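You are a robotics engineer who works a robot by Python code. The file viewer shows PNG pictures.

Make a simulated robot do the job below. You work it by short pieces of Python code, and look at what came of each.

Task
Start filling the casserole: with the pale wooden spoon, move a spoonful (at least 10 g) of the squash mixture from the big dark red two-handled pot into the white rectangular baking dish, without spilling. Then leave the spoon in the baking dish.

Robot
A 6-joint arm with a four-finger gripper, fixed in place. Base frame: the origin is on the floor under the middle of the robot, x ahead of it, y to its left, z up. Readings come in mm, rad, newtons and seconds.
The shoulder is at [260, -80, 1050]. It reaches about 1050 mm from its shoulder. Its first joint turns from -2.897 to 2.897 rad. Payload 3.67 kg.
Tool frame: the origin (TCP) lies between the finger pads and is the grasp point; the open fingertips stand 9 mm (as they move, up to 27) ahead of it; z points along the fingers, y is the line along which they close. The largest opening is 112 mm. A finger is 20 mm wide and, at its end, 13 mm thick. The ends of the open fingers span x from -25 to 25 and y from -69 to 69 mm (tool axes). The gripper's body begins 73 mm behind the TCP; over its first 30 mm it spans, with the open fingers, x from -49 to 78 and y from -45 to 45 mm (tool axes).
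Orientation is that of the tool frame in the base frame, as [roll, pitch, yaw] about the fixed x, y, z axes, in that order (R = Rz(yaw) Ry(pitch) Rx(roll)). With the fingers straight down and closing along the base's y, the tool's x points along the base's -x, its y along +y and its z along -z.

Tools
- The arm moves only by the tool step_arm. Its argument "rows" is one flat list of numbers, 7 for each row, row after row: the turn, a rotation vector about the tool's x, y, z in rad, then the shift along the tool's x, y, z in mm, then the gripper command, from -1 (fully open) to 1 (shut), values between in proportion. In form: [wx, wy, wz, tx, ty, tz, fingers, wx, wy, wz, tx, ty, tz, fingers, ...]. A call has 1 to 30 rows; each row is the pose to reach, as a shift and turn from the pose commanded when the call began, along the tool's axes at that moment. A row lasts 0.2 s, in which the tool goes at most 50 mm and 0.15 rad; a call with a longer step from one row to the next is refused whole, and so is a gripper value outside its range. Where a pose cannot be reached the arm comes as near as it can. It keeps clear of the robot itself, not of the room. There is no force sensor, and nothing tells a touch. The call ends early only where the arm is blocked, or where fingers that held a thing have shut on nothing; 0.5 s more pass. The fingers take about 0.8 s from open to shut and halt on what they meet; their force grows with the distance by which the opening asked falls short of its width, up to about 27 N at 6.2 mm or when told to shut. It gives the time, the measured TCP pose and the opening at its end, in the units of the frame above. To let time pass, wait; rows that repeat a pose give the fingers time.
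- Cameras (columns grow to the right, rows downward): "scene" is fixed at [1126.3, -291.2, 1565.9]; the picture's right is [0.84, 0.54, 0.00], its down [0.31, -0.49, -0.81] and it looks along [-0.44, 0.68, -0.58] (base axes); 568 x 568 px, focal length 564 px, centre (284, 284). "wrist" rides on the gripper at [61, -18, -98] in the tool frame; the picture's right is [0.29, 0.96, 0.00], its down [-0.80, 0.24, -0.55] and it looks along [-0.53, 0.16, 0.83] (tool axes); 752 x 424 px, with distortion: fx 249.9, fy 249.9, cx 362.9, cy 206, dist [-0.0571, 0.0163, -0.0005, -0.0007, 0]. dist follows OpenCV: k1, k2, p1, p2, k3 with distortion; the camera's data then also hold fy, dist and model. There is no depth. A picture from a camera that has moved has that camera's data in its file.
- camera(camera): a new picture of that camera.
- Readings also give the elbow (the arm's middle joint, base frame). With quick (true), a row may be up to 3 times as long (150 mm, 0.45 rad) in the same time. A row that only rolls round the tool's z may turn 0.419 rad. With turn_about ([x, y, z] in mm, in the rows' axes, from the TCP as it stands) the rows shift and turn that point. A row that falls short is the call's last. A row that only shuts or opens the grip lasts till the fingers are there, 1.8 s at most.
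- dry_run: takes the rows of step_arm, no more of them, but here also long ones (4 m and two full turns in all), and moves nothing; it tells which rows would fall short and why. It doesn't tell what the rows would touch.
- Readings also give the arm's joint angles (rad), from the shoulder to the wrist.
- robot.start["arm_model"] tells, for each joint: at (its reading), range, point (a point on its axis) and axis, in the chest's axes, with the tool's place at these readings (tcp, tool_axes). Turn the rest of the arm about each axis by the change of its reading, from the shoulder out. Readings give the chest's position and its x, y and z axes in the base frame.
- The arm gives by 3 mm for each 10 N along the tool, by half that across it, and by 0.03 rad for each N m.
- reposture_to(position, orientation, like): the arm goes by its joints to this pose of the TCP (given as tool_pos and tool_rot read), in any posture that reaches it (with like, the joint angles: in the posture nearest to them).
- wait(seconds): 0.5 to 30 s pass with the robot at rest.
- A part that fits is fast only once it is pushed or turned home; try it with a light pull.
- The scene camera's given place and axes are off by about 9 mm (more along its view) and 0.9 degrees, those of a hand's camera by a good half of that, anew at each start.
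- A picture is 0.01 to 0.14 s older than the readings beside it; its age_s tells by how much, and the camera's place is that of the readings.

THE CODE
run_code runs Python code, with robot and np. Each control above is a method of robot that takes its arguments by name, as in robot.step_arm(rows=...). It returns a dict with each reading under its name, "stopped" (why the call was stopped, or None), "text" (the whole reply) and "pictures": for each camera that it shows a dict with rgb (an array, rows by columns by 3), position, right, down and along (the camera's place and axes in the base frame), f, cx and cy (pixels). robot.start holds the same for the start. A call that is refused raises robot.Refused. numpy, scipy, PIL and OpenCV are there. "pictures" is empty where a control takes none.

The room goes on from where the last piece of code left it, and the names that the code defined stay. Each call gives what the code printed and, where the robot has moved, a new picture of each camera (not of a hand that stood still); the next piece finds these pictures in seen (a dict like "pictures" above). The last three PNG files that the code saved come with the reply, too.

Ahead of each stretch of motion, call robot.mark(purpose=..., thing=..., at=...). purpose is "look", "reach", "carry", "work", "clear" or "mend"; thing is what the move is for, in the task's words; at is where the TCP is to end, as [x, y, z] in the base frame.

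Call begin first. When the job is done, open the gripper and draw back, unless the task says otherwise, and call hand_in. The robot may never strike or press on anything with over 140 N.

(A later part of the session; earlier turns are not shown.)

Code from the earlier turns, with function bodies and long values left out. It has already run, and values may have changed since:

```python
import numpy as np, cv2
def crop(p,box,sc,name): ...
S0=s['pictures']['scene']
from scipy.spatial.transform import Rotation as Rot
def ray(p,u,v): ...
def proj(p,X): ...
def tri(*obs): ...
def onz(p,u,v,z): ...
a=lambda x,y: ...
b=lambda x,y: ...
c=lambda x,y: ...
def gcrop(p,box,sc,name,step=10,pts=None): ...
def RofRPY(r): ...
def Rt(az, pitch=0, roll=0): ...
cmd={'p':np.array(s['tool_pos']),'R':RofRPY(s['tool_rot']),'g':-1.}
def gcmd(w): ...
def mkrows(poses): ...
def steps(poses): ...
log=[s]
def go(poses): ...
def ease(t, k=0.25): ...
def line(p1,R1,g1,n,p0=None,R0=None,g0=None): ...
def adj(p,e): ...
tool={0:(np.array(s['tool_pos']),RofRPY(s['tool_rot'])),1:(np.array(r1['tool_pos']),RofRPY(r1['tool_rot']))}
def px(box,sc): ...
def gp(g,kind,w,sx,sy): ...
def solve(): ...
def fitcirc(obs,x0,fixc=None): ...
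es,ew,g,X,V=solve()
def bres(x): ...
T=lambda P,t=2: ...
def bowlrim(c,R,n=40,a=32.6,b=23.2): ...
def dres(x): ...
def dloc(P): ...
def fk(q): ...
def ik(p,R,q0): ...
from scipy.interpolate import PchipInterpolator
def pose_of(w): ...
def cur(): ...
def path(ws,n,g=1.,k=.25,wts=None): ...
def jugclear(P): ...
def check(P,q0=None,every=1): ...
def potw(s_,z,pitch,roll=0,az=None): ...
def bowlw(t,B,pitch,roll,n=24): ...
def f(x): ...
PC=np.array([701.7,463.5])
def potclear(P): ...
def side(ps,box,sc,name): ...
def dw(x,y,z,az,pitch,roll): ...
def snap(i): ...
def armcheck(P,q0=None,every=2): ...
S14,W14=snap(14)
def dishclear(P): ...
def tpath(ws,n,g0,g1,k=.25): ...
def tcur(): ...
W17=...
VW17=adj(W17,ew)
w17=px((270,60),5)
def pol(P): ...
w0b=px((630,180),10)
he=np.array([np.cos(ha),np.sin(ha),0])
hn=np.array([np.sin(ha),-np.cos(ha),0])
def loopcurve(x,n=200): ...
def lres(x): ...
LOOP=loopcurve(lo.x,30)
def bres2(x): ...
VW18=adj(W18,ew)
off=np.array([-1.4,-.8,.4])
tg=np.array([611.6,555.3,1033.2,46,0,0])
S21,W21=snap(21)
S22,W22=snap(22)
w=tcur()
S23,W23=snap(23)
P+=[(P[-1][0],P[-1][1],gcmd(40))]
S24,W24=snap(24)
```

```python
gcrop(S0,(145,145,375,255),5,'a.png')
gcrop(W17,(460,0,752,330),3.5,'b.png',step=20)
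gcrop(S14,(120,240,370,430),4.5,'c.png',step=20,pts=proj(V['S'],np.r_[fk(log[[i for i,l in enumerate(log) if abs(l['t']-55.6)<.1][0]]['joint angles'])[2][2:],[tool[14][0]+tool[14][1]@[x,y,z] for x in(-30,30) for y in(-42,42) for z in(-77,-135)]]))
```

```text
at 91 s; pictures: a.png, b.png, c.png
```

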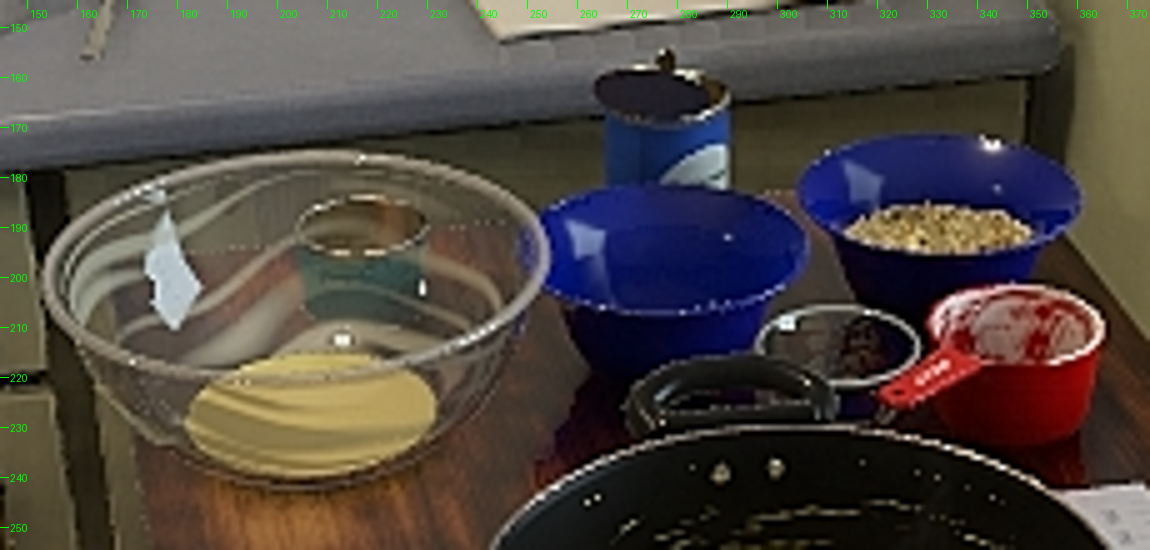

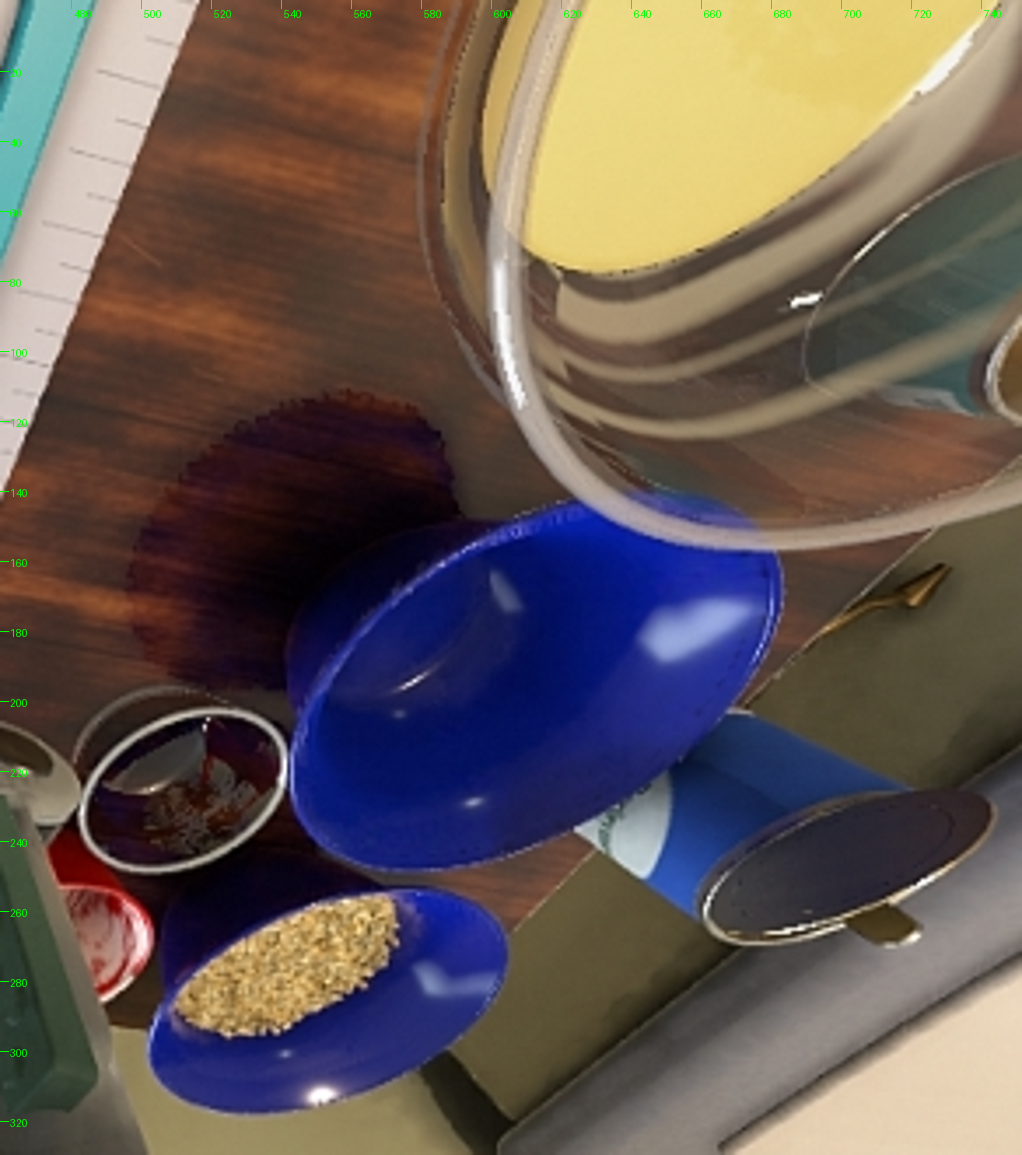

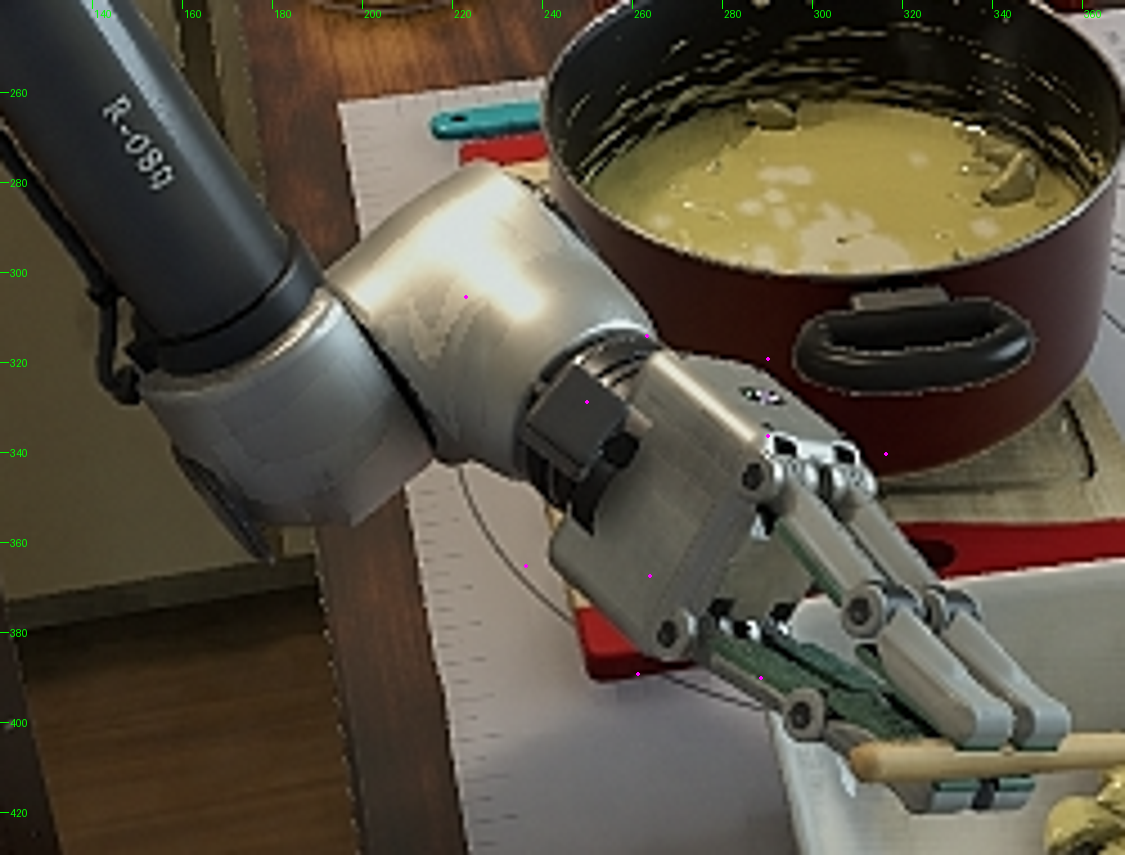

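```python
sb=px((145,145),5);wb17=px((460,0),3.5);V['W17']=VW17
def ob(S_,W_): return [('S',sb(*q)) for q in S_]+[('W17',wb17(*q)) for q in W_]
glass=fitcirc(ob([(48,280),(130,198),(330,156),(500,195),(546,255),(450,342),(240,380),(90,340)],[(540,60),(500,260),(520,410),(620,508),(780,541),(950,512)]),[350,620,970,115])
blue=fitcirc(ob([(660,183),(780,208),(808,245),(750,297),(640,313),(550,290)],[(292,770),(350,645),(520,520),(780,590),(700,740),(540,850),(400,870)]),[450,780,940,70])
small=fitcirc(ob([(757,345),(790,314),(840,306),(900,320),(920,345),(880,380)],[(82,815),(130,740),(220,710),(287,760),(240,840),(150,870)]),[540,790,910,40])
mm=[onz(V['S'],*sb(*q),z) for q,z in [((885,400),920),((1018,325),922)]];print(mm)
print(tri((V['S'],*sb(893,395)),(adj(W23,ew),*px((280,120),4)(856,670))))
print('spatula',[onz(V['W0'],*w0b(*q),880).round() for q in [(150,95),(220,60),(288,125),(40,165)]],[onz(VW17,*w17(*q),880).round() for q in [(838,560),(660,560),(650,715)]])
print('board',[onz(VW18,*px((280,120),6)(*q),883).round() for q in [(570,540),(510,548),(720,205)]])
print('mat edge',[onz(VW17,*w17(*q),870).round() for q in [(145,932),(570,990)]],'table edge',[onz(VW17,*q,869).round() for q in [(290,267),(380,281)]])
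```

```text
[318.751 644.558 962.739 118.315] [ 0.6 -2.7  1.4 -0.1  0.9 -3.5  1.9  0.6 -0.   0.1  0.9 -0.8  0.2  0.6]
[427.769 799.039 934.942  74.896] [-1.7  0.1 -0.  -1.7  1.  -0.3  0.1  0.2  0.9 -0.6 -0.1  3.1 -1. ]
[531.029 800.995 905.64   40.664] [-0.1 -0.5  1.1  1.3  0.3  0.6 -0.7 -0.   0.3 -0.2 -0.8 -1.3]
[array([589.951, 740.622, 920.   ]), array([611.267, 838.617, 922.   ])]
(array([594.744, 739.338, 924.745]), [0.0, 0.0])
spatula [array([583., 649., 880.]), array([574., 655., 880.]), array([581., 681., 880.]), array([602., 642., 880.])] [array([582., 678., 880.]), array([620., 652., 880.]), array([646., 692., 880.])]
board [array([642., 658., 883.]), array([654., 654., 883.]), array([587., 605., 883.])]
mat edge [array([827., 678., 870.]), array([726., 779., 870.])] table edge [array([875., 707., 869.]), array([764., 827., 869.])]
at 91 s; pictures: none, as the robot has not moved
```

```python
SH=np.array([261.5,-79.8,1050.4])
def tipz(w): return gp(g,'to',w,1,1)[2]
def handpts(w):
    tz=tipz(w);kz=tz-48;P=[]
    for x in(-25,-5,5,25):
        for sy in(-1,1):
            P+=[[x,sy*w/2-2.5,tz,0],[x,sy*(w/2+13)-2.5,tz-1,0],[x*.72,sy*(w/2+13)-2.5,kz,9.5],[x*.72,sy*(w/4+20.6),(kz-77)/2,9.5]]
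    nf=len(P)
    for z in np.linspace(-77,-128,6):
        P+=[[x,y,z,8] for x in np.linspace(-22,22,5) for y in(-35,35)]+[[x,y,z,8] for x in(-22,22) for y in(-17,0,17)]
    P+=[[-47,y,z,3] for y in(-13,0,13) for z in np.linspace(-85,-130,5)]+[[68,-20,-110,22],[55,-15,-140,14],[-42,0,-145,8]]
    P+=[[0,0,z,37] for z in(-140,-155,-170)]+[[0,0,z,45] for z in(-195,-215,-237)]
    return np.array(P,float),nf
HB=np.r_[np.c_[LOOP,np.full(len(LOOP),7.5)],[list(np.r_[PC,z]+140*he+k*hn)+[7] for k in np.linspace(-38,38,9) for z in(988,998)]]
def cyl(P,c,R_,z): 
    a_=np.linalg.norm(P[:,:2]-c,axis=1)-R_;b_=P[:,2]-z
    return np.hypot(np.maximum(a_,0),np.maximum(b_,0))+np.minimum(np.maximum(a_,b_),0)
bu=np.array([490.1-705.5,481.8-264.5]);bu/=np.linalg.norm(bu);bv=np.array([bu[1],-bu[0]]);BC=np.array([647.,663.])
def boardc(P):
    q=P[:,:2]-BC;e=np.c_[q@bu,q@bv,P[:,2]-884];return np.linalg.norm(np.maximum(e,0),axis=1)+np.minimum(e.max(1),0)
def elbow_fa(wr):
    d=wr-SH;L_=np.linalg.norm(d);h=np.r_[d[:2]/np.linalg.norm(d[:2]),0];el=np.arctan2(d[2],np.linalg.norm(d[:2]))
    L1,L2=425.9,384.3;b_=np.arccos(np.clip((L2*L2+L_*L_-L1*L1)/(2*L2*L_),-1,1));a_=el-b_-.105
    return h*np.cos(a_)+np.array([0,0,np.sin(a_)]),L_
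def clear(p,R,w,solid=True):
    H,nf=handpts(w);P=p+H[:,:3]@R.T;r_=H[:,3];wr=p-237*R[:,2];fa,L_=elbow_fa(wr);ax=np.cross(fa,R[:,2]);ax/=np.linalg.norm(ax)
    A=np.array([list(wr+ax*k)+[44] for k in(40,85)]+[list(wr-fa*k+ax*j)+[40] for k,j in[(50,60),(75,30),(80,0),(130,0),(190,0),(260,0),(330,0)]])
    P=np.r_[P,A[:,:3]];r_=np.r_[r_,A[:,3]]
    o_=dict(pot=((cyl(P,PC,122.5,1006) if solid else potclear(P))-r_).min(),handle=(np.linalg.norm(P[:,None]-HB[None,:,:3],axis=2)-r_[:,None]-HB[None,:,3]).min(),board=(boardc(P)-r_).min(),
      bowls=min((cyl(P,c[:2],c[3]+3,c[2]+3)-r_).min() for c in(glass,blue,small,[611,839,925,48],[596,745,925,12],[600,770,925,12])),reach=810.2-L_)
    return o_
def graspose(T,az,pt,ro,dy,w,back=4):
    R=Rt(az,pt,ro);sx=-25 if pt>=0 else 25
    c_=np.array([sx,dy-2.5,26.6]);u_=np.array([np.cos(np.radians(az)),np.sin(np.radians(az)),0])*(1 if pt>=0 else -1)
    p=np.r_[T[:2],0]+u_*back-R@c_
    p[2]=871.2-min((R@[sx,y-2.5,tipz(ww)])[2] for ww in(w,25) for y in(-ww/2-10,ww/2+10))
    return p,R
def search(T,dys=(0,-10,-20),pts=range(15,56,5),ros=(-8,0,8),n=6,azs=range(150,215,3)):
    out=[]
    for az in azs:
        for pt in pts:
            for ro in ros:
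                for dy in dys:
                    w=36+2*abs(dy);p,R=graspose(np.array(T,float),az,pt,ro,-dy,w);c_=clear(p,R,w)
                    out.append((min(c_['pot'],c_['handle'],c_['board']+8,c_['bowls'],c_['reach']),az,pt,ro,-dy,{k:round(float(v)) for k,v in c_.items()}))
    out.sort(key=lambda x:-x[0])
    for o_ in out[:n]:print(T,np.round(o_[:5],1),o_[5])
    return out
for T in ([681,625],[690,636],[737,638]): search(T,n=4)
print(clear(np.array([690,645,1020.]),Rt(178,42),40))
```

```text
[681, 625] [  1.7 180.   40.    8.   20. ] {'pot': 9, 'handle': 2, 'board': -3, 'bowls': 33, 'reach': 4}
[681, 625] [  1.5 177.   45.    8.   20. ] {'pot': 8, 'handle': 4, 'board': -3, 'bowls': 12, 'reach': 1}
[681, 625] [  0.8 180.   45.    8.   20. ] {'pot': 9, 'handle': 1, 'board': -3, 'bowls': 9, 'reach': 11}
[681, 625] [ -1. 186.  15.   0.  20.] {'pot': 0, 'handle': -1, 'board': -8, 'bowls': 59, 'reach': -1}
[690, 636] [  5.3 186.   40.    8.   20. ] {'pot': 17, 'handle': 6, 'board': -3, 'bowls': 33, 'reach': 8}
[690, 636] [  4.5 183.   45.    8.   20. ] {'pot': 18, 'handle': 9, 'board': -3, 'bowls': 12, 'reach': 7}
[690, 636] [  4.5 186.   45.    8.   20. ] {'pot': 18, 'handle': 5, 'board': -3, 'bowls': 9, 'reach': 16}
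[690, 636] [  2.3 180.   45.    8.   10. ] {'pot': 18, 'handle': 3, 'board': -6, 'bowls': 13, 'reach': 7}
[737, 638] [  8.3 186.   30.    0.   10. ] {'pot': 10, 'handle': 9, 'board': 23, 'bowls': 92, 'reach': 8}
[737, 638] [  8.2 192.   30.    0.   20. ] {'pot': 8, 'handle': 8, 'board': 24, 'bowls': 86, 'reach': 11}
[737, 638] [  7.4 198.   35.    8.   20. ] {'pot': 11, 'handle': 9, 'board': 24, 'bowls': 72, 'reach': 7}
[737, 638] [  7.3 174.   30.   -8.   20. ] {'pot': 7, 'handle': 9, 'board': 19, 'bowls': 92, 'reach': 11}
{'pot': np.float64(28.00419825924942), 'handle': np.float64(24.435497753931692), 'board': np.float64(99.80626763679524), 'bowls': np.float64(113.66663718378582), 'reach': np.float64(18.03134120455593)}
at 91 s; pictures: none, as the robot has not moved
```

```python
def wof(g_): return (1-g_)*56
def pcheck(P,every=1,solid=True):
    q=np.array(log[-1]['joint angles']);mins={}
    for i,(p,R,g_) in enumerate(P):
        c_=clear(p+off,R,max(wof(g_),8),solid);q,_=ik(p+off,R,q)
        for k,v in c_.items():mins[k]=min(mins.get(k,1e9),round(float(v),1))
        if i%every==0 or i==len(P)-1:print(i,(p+off).round(),q.round(2),{k:round(float(v)) for k,v in c_.items()})
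    print('min',mins,'steps',np.round(steps(P),3));return mins
def rpath(ws,n,g0,g1,k=.25,wts=None):
    # ws: list of (p,R); rotations interpolated as spin about z plus lean vector
    def enc(R,ref):
        up=-R[:,2];ax=np.cross([0,0,1],up);s_=np.linalg.norm(ax);lv=ax/s_*np.arctan2(s_,up[2]) if s_>1e-9 else np.zeros(3)
        R0=Rot.from_rotvec(lv).as_matrix().T@R;az=np.degrees(np.arctan2(-R0[1,0],-R0[0,0]))
        if ref is not None: az=ref+(az-ref+180)%360-180
        return [az,lv[0],lv[1]]
    X_=[];ref=None
    for p,R in ws: e=enc(R,ref);ref=e[0];X_.append(np.r_[p,e])
    d=np.array([max(np.linalg.norm(np.array(b[0])-a[0]),250*Rot.from_matrix(a[1].T@b[1]).magnitude()) for a,b in zip(ws,ws[1:])])*(1 if wts is None else np.array(wts))
    t=np.r_[0,np.cumsum(d)];f=PchipInterpolator(t/t[-1],np.array(X_));out=[]
    for i in range(n):
        e=ease((i+1)/n,k);x=f(e);out.append((x[:3]-off,Rot.from_rotvec([x[4],x[5],0]).as_matrix()@Rt(x[3]),g0+(g1-g0)*e))
    return out
def here(): return (cmd['p']+off,cmd['R'])
off=np.array([-1.5,-1.2,.6])
P=rpath([here(),([662,512,1062],Rt(72,0)),([676,580,1062],Rt(140,16,-16)),([690,648,1020],Rt(180,42))],24,cmd['g'],gcmd(50))
m=pcheck(P,2,False);d=robot.dry_run(rows=mkrows(P));print(d['text'])
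if min(m.values())>8 and 'every row' in d['text'] and steps(P)[1]<.15:
    robot.mark(purpose='mend',thing='stray pieces of squash behind the pot',at=[690,648,1020])
    r=go(P);S25,W25=snap(25);gcrop(W25,(220,40,560,340),3.5,'a.png',step=20)
```

```text
0 [661. 503. 991.] [-1.07  0.81  0.    1.09  0.    1.24  0.25] {'pot': 20, 'handle': 37, 'board': 80, 'bowls': 200, 'reach': 82}
2 [ 661.  504. 1011.] [-1.07  0.8   0.    1.06  0.    1.28  0.16] {'pot': 24, 'handle': 41, 'board': 100, 'bowls': 203, 'reach': 76}
4 [ 661.  508. 1048.] [-1.07  0.8   0.    0.97  0.    1.38 -0.02] {'pot': 25, 'handle': 41, 'board': 137, 'bowls': 214, 'reach': 62}
6 [ 663.  515. 1062.] [-1.07  0.81  0.    0.9  -0.    1.43 -0.28] {'pot': 33, 'handle': 45, 'board': 152, 'bowls': 217, 'reach': 52}
8 [ 665.  526. 1062.] [-1.09  0.82  0.    0.89 -0.04  1.4  -0.53] {'pot': 30, 'handle': 41, 'board': 151, 'bowls': 213, 'reach': 49}
10 [ 668.  540. 1062.] [-1.12  0.82  0.    0.92 -0.12  1.33 -0.75] {'pot': 26, 'handle': 36, 'board': 148, 'bowls': 207, 'reach': 50}
12 [ 671.  557. 1062.] [-1.15  0.82  0.    0.95 -0.22  1.25 -0.95] {'pot': 21, 'handle': 32, 'board': 144, 'bowls': 196, 'reach': 51}
14 [ 675.  575. 1062.] [-1.18  0.83  0.    0.96 -0.34  1.19 -1.13] {'pot': 17, 'handle': 29, 'board': 140, 'bowls': 181, 'reach': 49}
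16 [ 679.  595. 1058.] [-1.22  0.87  0.    0.95 -0.47  1.15 -1.29] {'pot': 11, 'handle': 25, 'board': 134, 'bowls': 162, 'reach': 43}
18 [ 684.  619. 1042.] [-1.25  0.94  0.    0.91 -0.61  1.14 -1.43] {'pot': 7, 'handle': 26, 'board': 119, 'bowls': 136, 'reach': 35}
20 [ 688.  637. 1028.] [-1.27  1.01  0.    0.86 -0.72  1.14 -1.52] {'pot': 17, 'handle': 24, 'board': 107, 'bowls': 118, 'reach': 26}
22 [ 690.  647. 1021.] [-1.27  1.05  0.    0.82 -0.77  1.15 -1.57] {'pot': 26, 'handle': 23, 'board': 101, 'bowls': 110, 'reach': 21}
23 [ 690.  648. 1020.] [-1.28  1.06  0.    0.81 -0.78  1.15 -1.58] {'pot': 27, 'handle': 24, 'board': 100, 'bowls': 109, 'reach': 20}
min {'pot': 6.7, 'handle': 23.0, 'board': 80.5, 'bowls': 109.0, 'reach': 20.4} steps [19.429  0.143]
every row is in reach
at 92 s; pictures: scene, wrist
```

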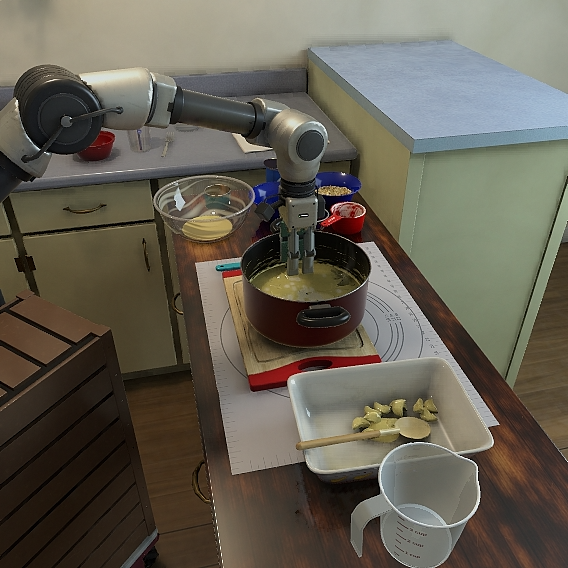

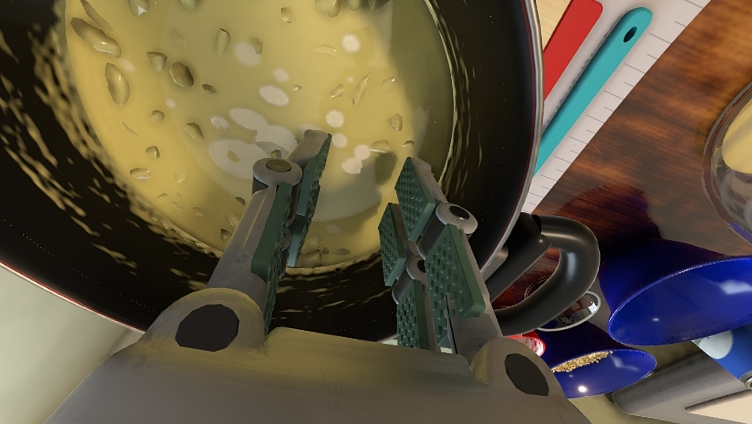

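```python
P=rpath([here(),([662,512,1064],Rt(72,0)),([678,590,1073],Rt(143,19,-16)),([690,650,1026],Rt(180,42))],25,cmd['g'],gcmd(50))
m=pcheck(P,4,False);d=robot.dry_run(rows=mkrows(P));print(d['text'])
if min(m.values())>8 and 'every row' in d['text'] and steps(P)[1]<.15:
    robot.mark(purpose='mend',thing='stray pieces of squash behind the pot',at=[690,650,1026])
    r=go(P);S25,W25=snap(25);gcrop(W25,(220,40,560,340),3.5,'a.png',step=20)
```

```text
0 [661. 503. 991.] [-1.07  0.81  0.    1.09  0.    1.24  0.25] {'pot': 20, 'handle': 37, 'board': 80, 'bowls': 200, 'reach': 82}
4 [ 661.  507. 1044.] [-1.07  0.79  0.    0.98  0.    1.37 -0.  ] {'pot': 24, 'handle': 40, 'board': 134, 'bowls': 212, 'reach': 63}
8 [ 664.  524. 1068.] [-1.09  0.82  0.    0.87 -0.03  1.43 -0.48] {'pot': 36, 'handle': 46, 'board': 157, 'bowls': 217, 'reach': 47}
12 [ 671.  555. 1072.] [-1.15  0.83  0.    0.89 -0.2   1.31 -0.9 ] {'pot': 32, 'handle': 40, 'board': 155, 'bowls': 203, 'reach': 44}
16 [ 679.  593. 1073.] [-1.21  0.87  0.    0.89 -0.43  1.21 -1.25] {'pot': 26, 'handle': 34, 'board': 149, 'bowls': 176, 'reach': 37}
20 [ 687.  634. 1042.] [-1.26  1.    0.    0.83 -0.67  1.17 -1.51] {'pot': 18, 'handle': 34, 'board': 120, 'bowls': 129, 'reach': 25}
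24 [ 690.  650. 1026.] [-1.28  1.07  0.    0.78 -0.77  1.17 -1.6 ] {'pot': 29, 'handle': 29, 'board': 106, 'bowls': 111, 'reach': 17}
min {'pot': 15.8, 'handle': 28.7, 'board': 80.3, 'bowls': 111.4, 'reach': 17.4} steps [18.885  0.137]
every row is in reach
t: 97.7
tool_pos: [690.7, 649.2, 1027.2]
tool_rot: [3.142, -0.733, -0.002]
width: 49.2
joint angles: [-1.279, 1.058, 0.0, 0.794, -0.773, 1.171, -1.588]
elbow: [372.6, 294.7, 1221.5]
joints allow a turn about the tool's z of: [4.538, -1.396]
chest position: [262.7, 0.4, 1049.3]
chest axes: [[1.0, 0.0, -0.0014], [0.0, 1.0, -0.0018], [0.0014, 0.0018, 1.0]]
stopped None err [-0.8 -2.   1.8] [ 0.     0.    -0.002]
at 98 s; pictures: scene, wrist, a.png
```

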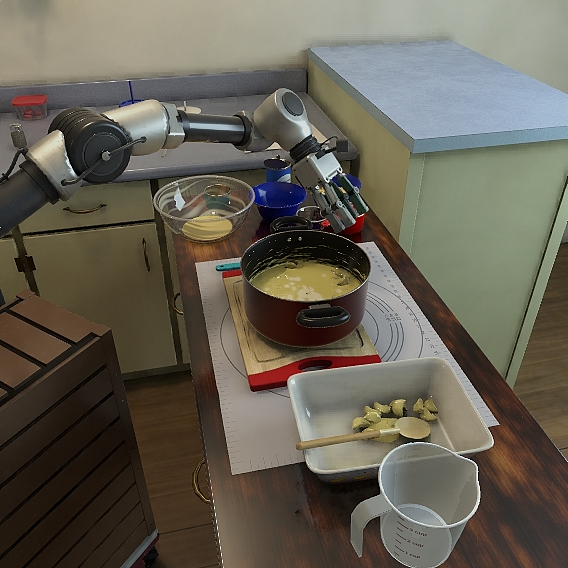

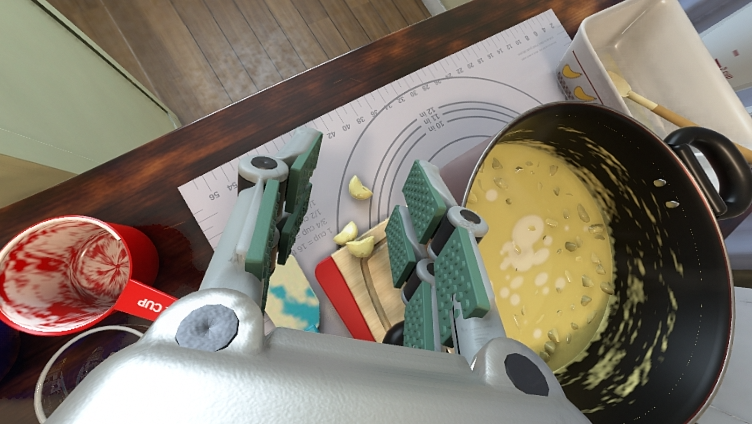

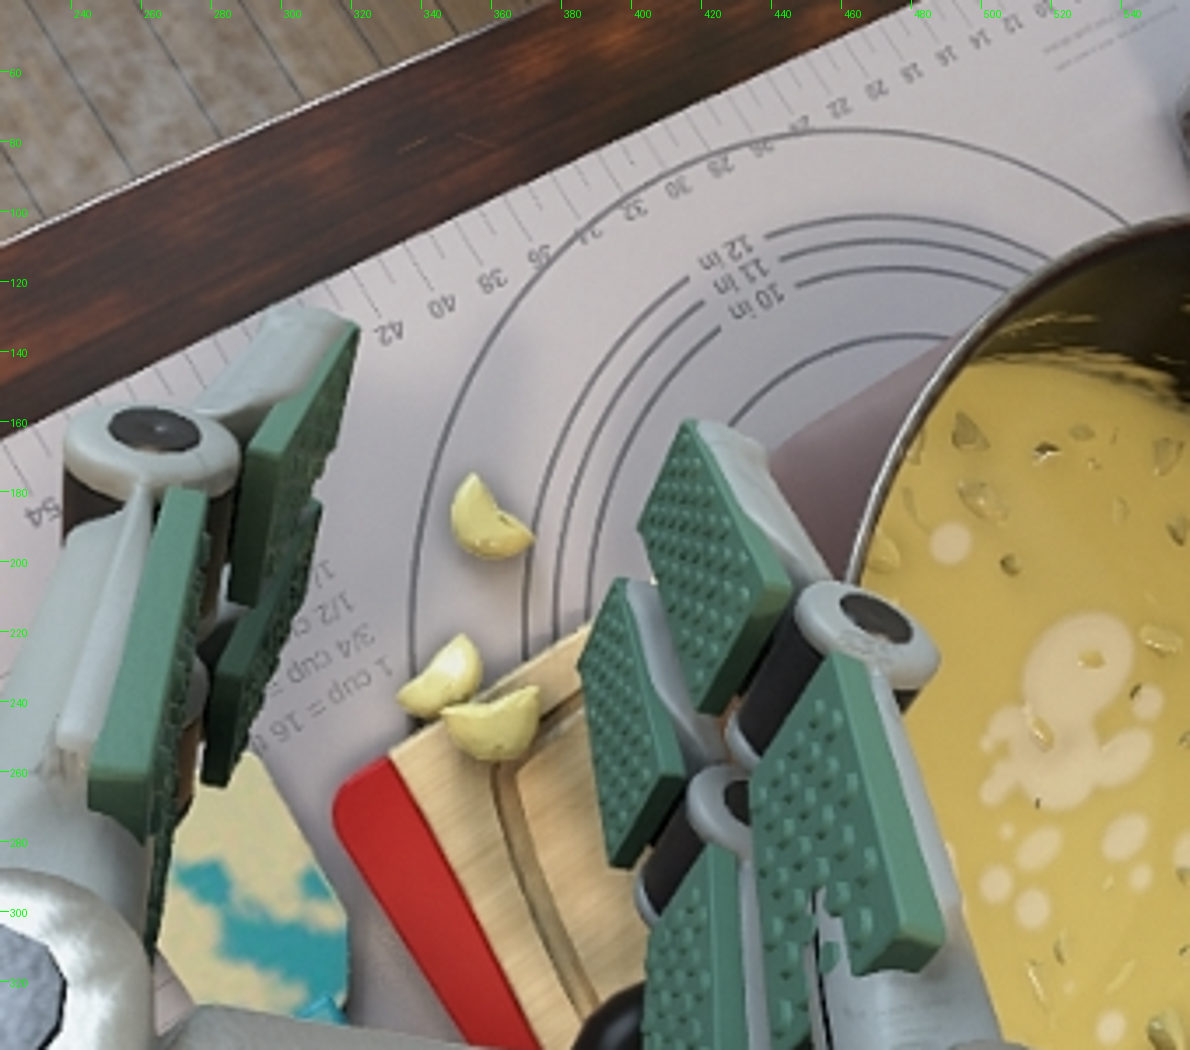

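```python
VW25=adj(W25,ew);w25=px((220,40),3.5);w17z=px((305,130),11)
gcrop(W25,(310,165,400,270),10,'a.png')
for n,a_,b_ in [('Btip_out',(442,712),(622,660)),('Btip_in',(540,688),(410,550)),('Ctip_far',(462,634),(428,665)),('Dtip_far',(472,474),(160,895))]:
    print(n,*tri((VW25,*w25(*a_)),(VW17,*w17z(*b_))))
OB=np.array([onz(VW25,*w25(*q),890) for q in [(442,712),(452,740),(475,757),(505,760),(530,745),(540,715),(538,688),(495,700)]])
OC=np.array([onz(VW25,*w25(*q),877) for q in [(398,695),(410,711),(435,717),(470,700),(483,670),(476,645),(460,634),(432,668)]])
OD=np.array([onz(VW25,*w25(*q),876) for q in [(472,474),(455,492),(451,520),(465,548),(495,559),(522,553),(535,538),(500,510)]])
for n,O in zip('BCD',(OB,OC,OD)):
    d=O[6]-O[0];print(n,O.mean(0),pol(O.mean(0)),'chord az',np.degrees(np.arctan2(d[1],d[0])),np.linalg.norm(d));print(O[:,:2].round().tolist())
print('board edge',[onz(VW25,*w25(*q),883).round() for q in [(588,625),(388,753),(345,780),(335,825),(470,1045)]])
print('spat',[onz(VW25,*w25(*q),880).round() for q in [(255,755),(348,920),(350,1000)]])
H,nf=handpts(49.2);p_,R_=tool[25]
gcrop(S25,(235,80,385,245),7,'b.png',pts=proj(V['S'],p_+H[:,:3]@R_.T))
```

```text
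Btip_out [676.013 638.373 892.044] [1.0, 1.0]
Btip_in [688.351 612.241 892.373] [1.5, 1.5]
Ctip_far [702.059 634.62  872.314] [0.2, 0.2]
Dtip_far [752.956 642.721 871.923] [0.4, 0.4]
B [676.127 620.929 890.   ] [159.5  99.2 890. ] chord az -63.815756041362576 29.094395260870627
[[677.0, 638.0], [670.0, 633.0], [666.0, 625.0], [667.0, 617.0], [673.0, 610.0], [682.0, 609.0], [690.0, 612.0], [684.0, 623.0]]
C [686.696 637.086 877.   ] [174.2  94.9 877. ] chord az -32.64326653699933 26.282176925381652
[[679.0, 650.0], [675.0, 646.0], [675.0, 638.0], [682.0, 628.0], [692.0, 627.0], [699.0, 630.0], [701.0, 636.0], [689.0, 642.0]]
D [736.912 635.127 876.   ] [175.2  78.4 876. ] chord az -121.85187120956444 28.31538905315752
[[751.0, 643.0], [744.0, 647.0], [735.0, 646.0], [728.0, 640.0], [727.0, 630.0], [731.0, 622.0], [736.0, 619.0], [742.0, 632.0]]
board edge [array([712., 599., 883.]), array([662., 650., 883.]), array([652., 660., 883.]), array([639., 660., 883.]), array([586., 608., 883.])]
spat [array([654., 686., 880.]), array([614., 650., 880.]), array([592., 644., 880.])]
at 98 s; pictures: a.png, b.png
```

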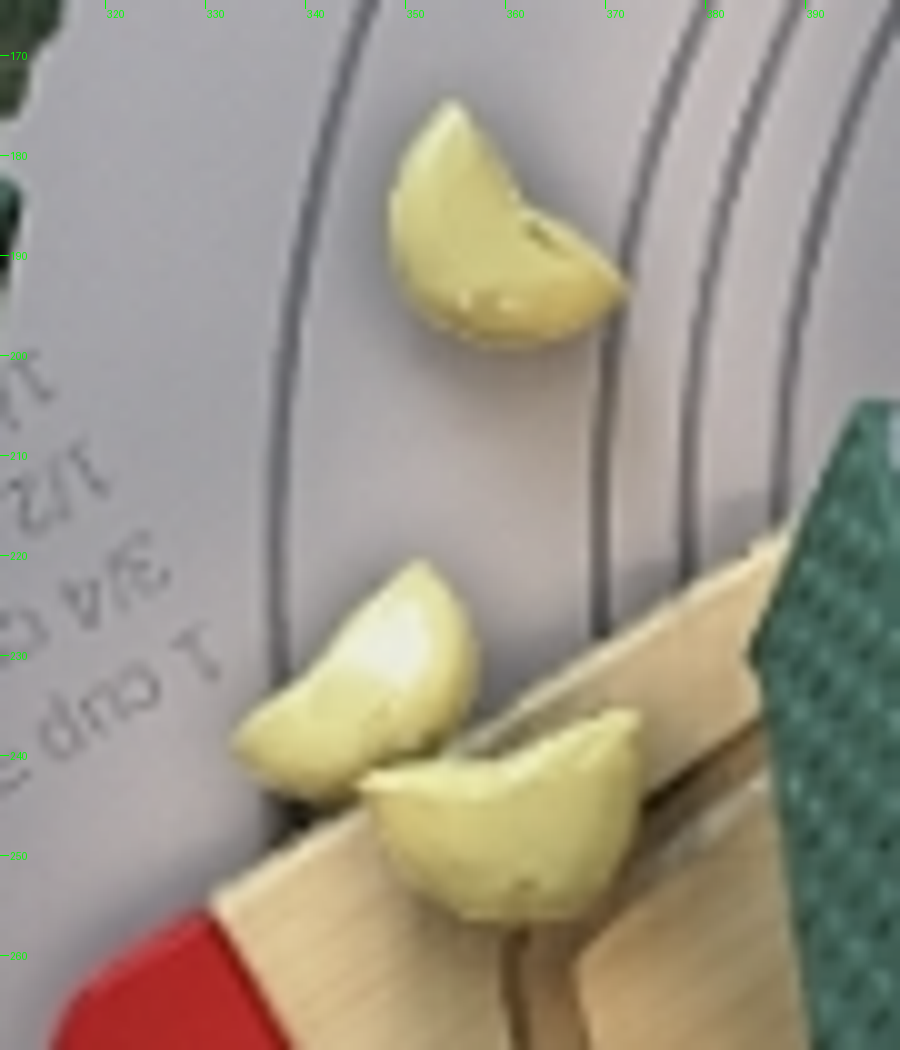

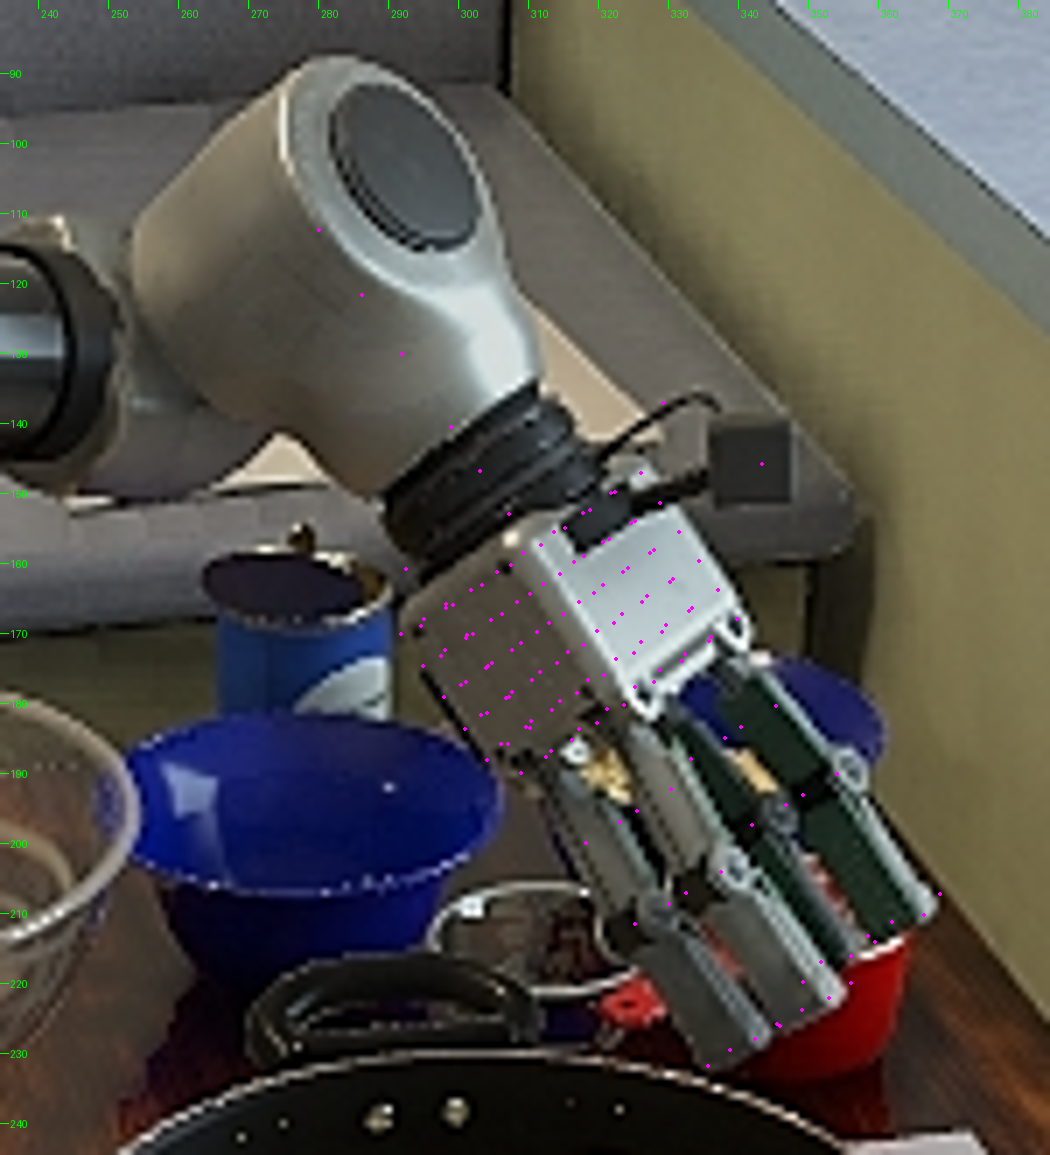

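```python
PC0=PC.copy();HB0=HB.copy()
def setpot(c,rot=0):
    global PC,HB
    PC=np.array(c,float);HB=HB0.copy();M=Rot.from_euler('z',rot,degrees=True).as_matrix()[:2,:2];HB[:,:2]=(HB0[:,:2]-PC0)@M.T+PC
pd=np.array([np.cos(np.radians(-75)),np.sin(np.radians(-75))])
def pinch(T,zs,R,xp,w):
    p=np.r_[T[:2],0]-R@np.array([xp,-2.3,24.]);p[2]=zs+1.-min((R@[x,y-2.3,26.6])[2] for x in(-25,25) for y in(-w/2-9,w/2+9));return p,R
setpot(PC0+46*pd)
for n,T,zs,Rs in [('B',[675,621],883,[(116,0,-6),(116,3,-7),(110,0,-8)]),('D',[736,635],869,[(58,-16,0),(58,-18,0)]),('C',[688,640],869,[(47,-10,0),(47,-12,0)])]:
    for e in Rs:
        for xp in(15,-15):
            p,R=pinch(np.array(T,float),zs,Rt(*e),xp,36);print(n,e,xp,p.round(),{k:round(float(v)) for k,v in clear(p,R,36).items()})
setpot(PC0)
Rp=Rt(105,10)
def pushp(s_,z): return np.r_[PC0+s_*pd,z]+Rp@[0,2.3,0]
P=rpath([here(),([694,585,1075],Rt(152,26,-4)),(pushp(48,1062),Rt(110,11)),(pushp(70,990),Rp),(pushp(91.5,982),Rp)],22,cmd['g'],gcmd(20),wts=[1,1,1.2,2])
P=[(p,R,gcmd(max(20,50-3*(i+1)))) for i,(p,R,_) in enumerate(P)]
m=pcheck(P,2,False);d=robot.dry_run(rows=mkrows(P));print(d['text'])
```

```text
B (116, 0, -6) 15 [664. 632. 913.] {'pot': 17, 'handle': 14, 'board': 1, 'bowls': 90, 'reach': 6}
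B (116, 0, -6) -15 [677. 605. 913.] {'pot': -2, 'handle': -6, 'board': 1, 'bowls': 118, 'reach': 23}
B (116, 3, -7) 15 [663. 633. 915.] {'pot': 24, 'handle': 17, 'board': 1, 'bowls': 88, 'reach': 2}
B (116, 3, -7) -15 [676. 606. 915.] {'pot': 5, 'handle': -5, 'board': 1, 'bowls': 113, 'reach': 19}
B (110, 0, -8) 15 [665. 633. 914.] {'pot': 14, 'handle': 16, 'board': 1, 'bowls': 86, 'reach': 10}
B (110, 0, -8) -15 [675. 605. 914.] {'pot': -2, 'handle': -9, 'board': 1, 'bowls': 115, 'reach': 30}
D (58, -16, 0) 15 [738. 643. 902.] {'pot': -12, 'handle': 25, 'board': 27, 'bowls': 122, 'reach': 6}
D (58, -16, 0) -15 [723. 618. 902.] {'pot': -34, 'handle': 16, 'board': -1, 'bowls': 125, 'reach': 35}
D (58, -18, 0) 15 [738. 642. 903.] {'pot': -15, 'handle': 23, 'board': 28, 'bowls': 122, 'reach': 15}
D (58, -18, 0) -15 [723. 618. 903.] {'pot': -37, 'handle': 16, 'board': 0, 'bowls': 125, 'reach': 43}
C (47, -10, 0) 15 [694. 649. 901.] {'pot': 22, 'handle': -14, 'board': 2, 'bowls': 84, 'reach': -1}
C (47, -10, 0) -15 [673. 628. 901.] {'pot': 12, 'handle': -16, 'board': -14, 'bowls': 85, 'reach': 27}
C (47, -12, 0) 15 [693. 649. 901.] {'pot': 20, 'handle': -18, 'board': 2, 'bowls': 84, 'reach': 7}
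C (47, -12, 0) -15 [673. 627. 901.] {'pot': 11, 'handle': -14, 'board': -14, 'bowls': 86, 'reach': 36}
0 [ 690.  649. 1027.] [-1.28  1.07  0.    0.77 -0.76  1.18 -1.6 ] {'pot': 30, 'handle': 30, 'board': 107, 'bowls': 113, 'reach': 17}
2 [ 690.  641. 1039.] [-1.27  1.08  0.    0.68 -0.69  1.26 -1.61] {'pot': 26, 'handle': 38, 'board': 118, 'bowls': 125, 'reach': 11}
4 [ 691.  623. 1059.] [-1.25  1.14  0.    0.46 -0.58  1.45 -1.62] {'pot': 22, 'handle': 41, 'board': 138, 'bowls': 150, 'reach': 1}
6 [ 693.  592. 1074.] [-1.21  1.18  0.    0.28 -0.48  1.64 -1.54] {'pot': 32, 'handle': 51, 'board': 155, 'bowls': 182, 'reach': -1}
8 [ 697.  550. 1074.] [-1.16  0.98  0.    0.65 -0.37  1.53 -1.31] {'pot': 37, 'handle': 66, 'board': 156, 'bowls': 214, 'reach': 15}
10 [ 702.  492. 1072.] [-1.09  0.85  0.    0.88 -0.26  1.48 -1.11] {'pot': 68, 'handle': 102, 'board': 156, 'bowls': 262, 'reach': 41}
12 [ 708.  440. 1067.] [-1.02  0.76  0.    1.03 -0.18  1.45 -0.97] {'pot': 72, 'handle': 136, 'board': 152, 'bowls': 300, 'reach': 64}
14 [ 713.  412. 1056.] [-0.98  0.73  0.    1.12 -0.15  1.42 -0.89] {'pot': 44, 'handle': 155, 'board': 141, 'bowls': 314, 'reach': 80}
16 [ 716.  400. 1001.] [-0.96  0.74  0.    1.23 -0.14  1.28 -0.83] {'pot': 21, 'handle': 147, 'board': 86, 'bowls': 302, 'reach': 102}
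18 [720. 386. 985.] [-0.94  0.73  0.    1.3  -0.14  1.23 -0.83] {'pot': 7, 'handle': 152, 'board': 70, 'bowls': 298, 'reach': 114}
20 [723. 376. 982.] [-0.93  0.72  0.    1.33 -0.15  1.21 -0.84] {'pot': -2, 'handle': 160, 'board': 68, 'bowls': 302, 'reach': 120}
21 [723. 375. 982.] [-0.93  0.72  0.    1.33 -0.15  1.21 -0.84] {'pot': -1, 'handle': 161, 'board': 68, 'bowls': 302, 'reach': 121}
min {'pot': -1.7, 'handle': 30.0, 'board': 67.8, 'bowls': 113.3, 'reach': -2.4} steps [29.452  0.138]
every row is in reach
at 98 s; pictures: scene, wrist
```

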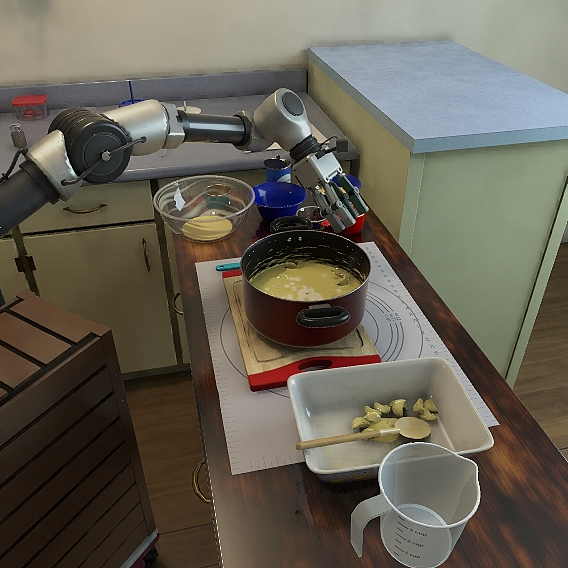

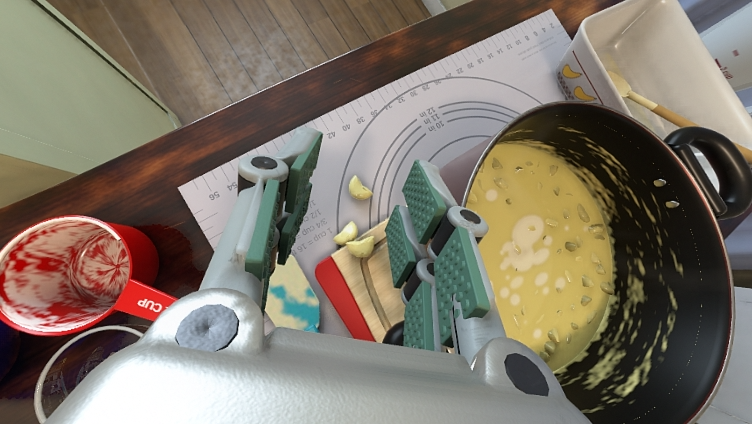

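```python
setpot(PC0+46*pd)
for n,T,zs,Rs in [('B',[678,623],883,[(206,8,0),(206,10,0),(200,10,0)]),('D',[736,635],869,[(228,16,0),(228,18,0),(222,18,0),(215,19,0)]),('C',[688,640],869,[(226,11,0),(226,13,0)])]:
    for e in Rs:
        for xp in(-15,):
            p,R=pinch(np.array(T,float),zs,Rt(*e),xp,38);print(n,e,xp,p.round(),{k:round(float(v)) for k,v in clear(p,R,38).items()},ik(p,R,[-1.2,1.2,0,.7,-.2,1,-2.5])[0])
setpot(PC0)
P=rpath([here(),([690,585,1070],Rt(160,32,-10)),(pushp(48,1062),Rt(110,11)),(pushp(70,990),Rp),(pushp(91.5,982),Rp)],22,cmd['g'],gcmd(20),wts=[1,1,1.2,2])
P=[(p,R,gcmd(max(20,50-6*(i+1)))) for i,(p,R,_) in enumerate(P)]
m=pcheck(P,2,False)
```

```text
B (206, 8, 0) -15 [689. 626. 914.] {'pot': 35, 'handle': 15, 'board': 0, 'bowls': 90, 'reach': 6} [-1.132  1.263  0.     0.407 -0.089  1.363 -2.45 ]
B (206, 10, 0) -15 [689. 626. 915.] {'pot': 34, 'handle': 12, 'board': 0, 'bowls': 89, 'reach': 14} [-1.139  1.193  0.     0.559 -0.116  1.255 -2.428]
B (200, 10, 0) -15 [689. 624. 915.] {'pot': 36, 'handle': 16, 'board': 0, 'bowls': 89, 'reach': 12} [-1.142  1.205  0.     0.536 -0.129  1.278 -2.319]
D (228, 16, 0) -15 [743. 639. 902.] {'pot': 28, 'handle': 40, 'board': 32, 'bowls': 121, 'reach': 5} [-1.076  1.303  0.     0.367 -0.069  1.2   -2.887]
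D (228, 18, 0) -15 [742. 639. 903.] {'pot': 24, 'handle': 35, 'board': 33, 'bowls': 121, 'reach': 14} [-1.078  1.218  0.     0.553 -0.084  1.065 -2.872]
D (222, 18, 0) -15 [743. 638. 903.] {'pot': 24, 'handle': 36, 'board': 33, 'bowls': 119, 'reach': 13} [-1.086  1.225  0.     0.546 -0.121  1.077 -2.746]
D (215, 19, 0) -15 [743. 637. 903.] {'pot': 25, 'handle': 32, 'board': 29, 'bowls': 118, 'reach': 15} [-1.098  1.21   0.     0.589 -0.176  1.053 -2.59 ]
C (226, 11, 0) -15 [697. 646. 901.] {'pot': 42, 'handle': 24, 'board': 3, 'bowls': 82, 'reach': 4} [-1.126  1.328  0.     0.305 -0.062  1.326 -2.808]
C (226, 13, 0) -15 [696. 645. 902.] {'pot': 39, 'handle': 19, 'board': 3, 'bowls': 82, 'reach': 13} [-1.13   1.225  0.     0.528 -0.078  1.174 -2.792]
0 [ 690.  648. 1028.] [-1.28  1.06  0.    0.79 -0.76  1.17 -1.59] {'pot': 30, 'handle': 30, 'board': 108, 'bowls': 115, 'reach': 19}
2 [ 690.  631. 1043.] [-1.26  0.99  0.    0.86 -0.73  1.16 -1.54] {'pot': 22, 'handle': 38, 'board': 122, 'bowls': 135, 'reach': 27}
4 [ 690.  598. 1067.] [-1.24  0.89  0.    0.96 -0.64  1.16 -1.45] {'pot': 23, 'handle': 47, 'board': 146, 'bowls': 172, 'reach': 41}
6 [ 691.  555. 1070.] [-1.19  0.8   0.    1.06 -0.52  1.17 -1.31] {'pot': 32, 'handle': 59, 'board': 149, 'bowls': 204, 'reach': 58}
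8 [ 695.  511. 1069.] [-1.13  0.76  0.    1.09 -0.37  1.24 -1.19] {'pot': 52, 'handle': 85, 'board': 150, 'bowls': 241, 'reach': 67}
10 [ 702.  469. 1067.] [-1.07  0.75  0.    1.07 -0.25  1.34 -1.07] {'pot': 86, 'handle': 115, 'board': 151, 'bowls': 279, 'reach': 69}
12 [ 708.  434. 1065.] [-1.01  0.74  0.    1.07 -0.18  1.42 -0.96] {'pot': 66, 'handle': 140, 'board': 150, 'bowls': 302, 'reach': 71}
14 [ 713.  412. 1057.] [-0.98  0.73  0.    1.11 -0.15  1.42 -0.89] {'pot': 45, 'handle': 155, 'board': 142, 'bowls': 314, 'reach': 80}
16 [ 716.  401. 1001.] [-0.96  0.74  0.    1.23 -0.14  1.28 -0.83] {'pot': 22, 'handle': 147, 'board': 87, 'bowls': 303, 'reach': 102}
18 [720. 386. 985.] [-0.94  0.73  0.    1.3  -0.14  1.23 -0.83] {'pot': 7, 'handle': 152, 'board': 70, 'bowls': 298, 'reach': 114}
20 [723. 376. 982.] [-0.93  0.72  0.    1.33 -0.15  1.21 -0.84] {'pot': -2, 'handle': 160, 'board': 68, 'bowls': 302, 'reach': 120}
21 [723. 375. 982.] [-0.93  0.72  0.    1.33 -0.15  1.21 -0.84] {'pot': -1, 'handle': 161, 'board': 68, 'bowls': 302, 'reach': 121}
min {'pot': -1.7, 'handle': 30.2, 'board': 67.8, 'bowls': 114.7, 'reach': 18.6} steps [29.69   0.141]
at 98 s; pictures: none, as the robot has not moved
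```

```python
d=robot.dry_run(rows=mkrows(P));print(d['text'])
robot.mark(purpose='mend',thing='pot, slid aside to reach the stray pieces',at=[float(x) for x in pushp(135,982)])
r=go(P);S26,W26=snap(26)
side([S25,S26],(225,215,395,400),4,'a.png')
```

```text
every row is in reach
t: 102.2
tool_pos: [723.5, 374.5, 980.7]
tool_rot: [3.137, -0.177, -1.315]
width: 20.1
joint angles: [-0.932, 0.714, 0.0, 1.33, -0.145, 1.211, -0.838]
elbow: [442.0, 166.9, 1341.8]
joints allow a turn about the tool's z of: [3.84, -2.094]
chest position: [262.9, -0.1, 1049.2]
chest axes: [[1.0, 0.0001, -0.0015], [-0.0001, 1.0, -0.0012], [0.0015, 0.0012, 1.0]]
stopped None err [-1.16  -1.223 -0.7  ] [-0.004  0.004 -0.007]
at 102 s; pictures: scene, wrist, a.png
```

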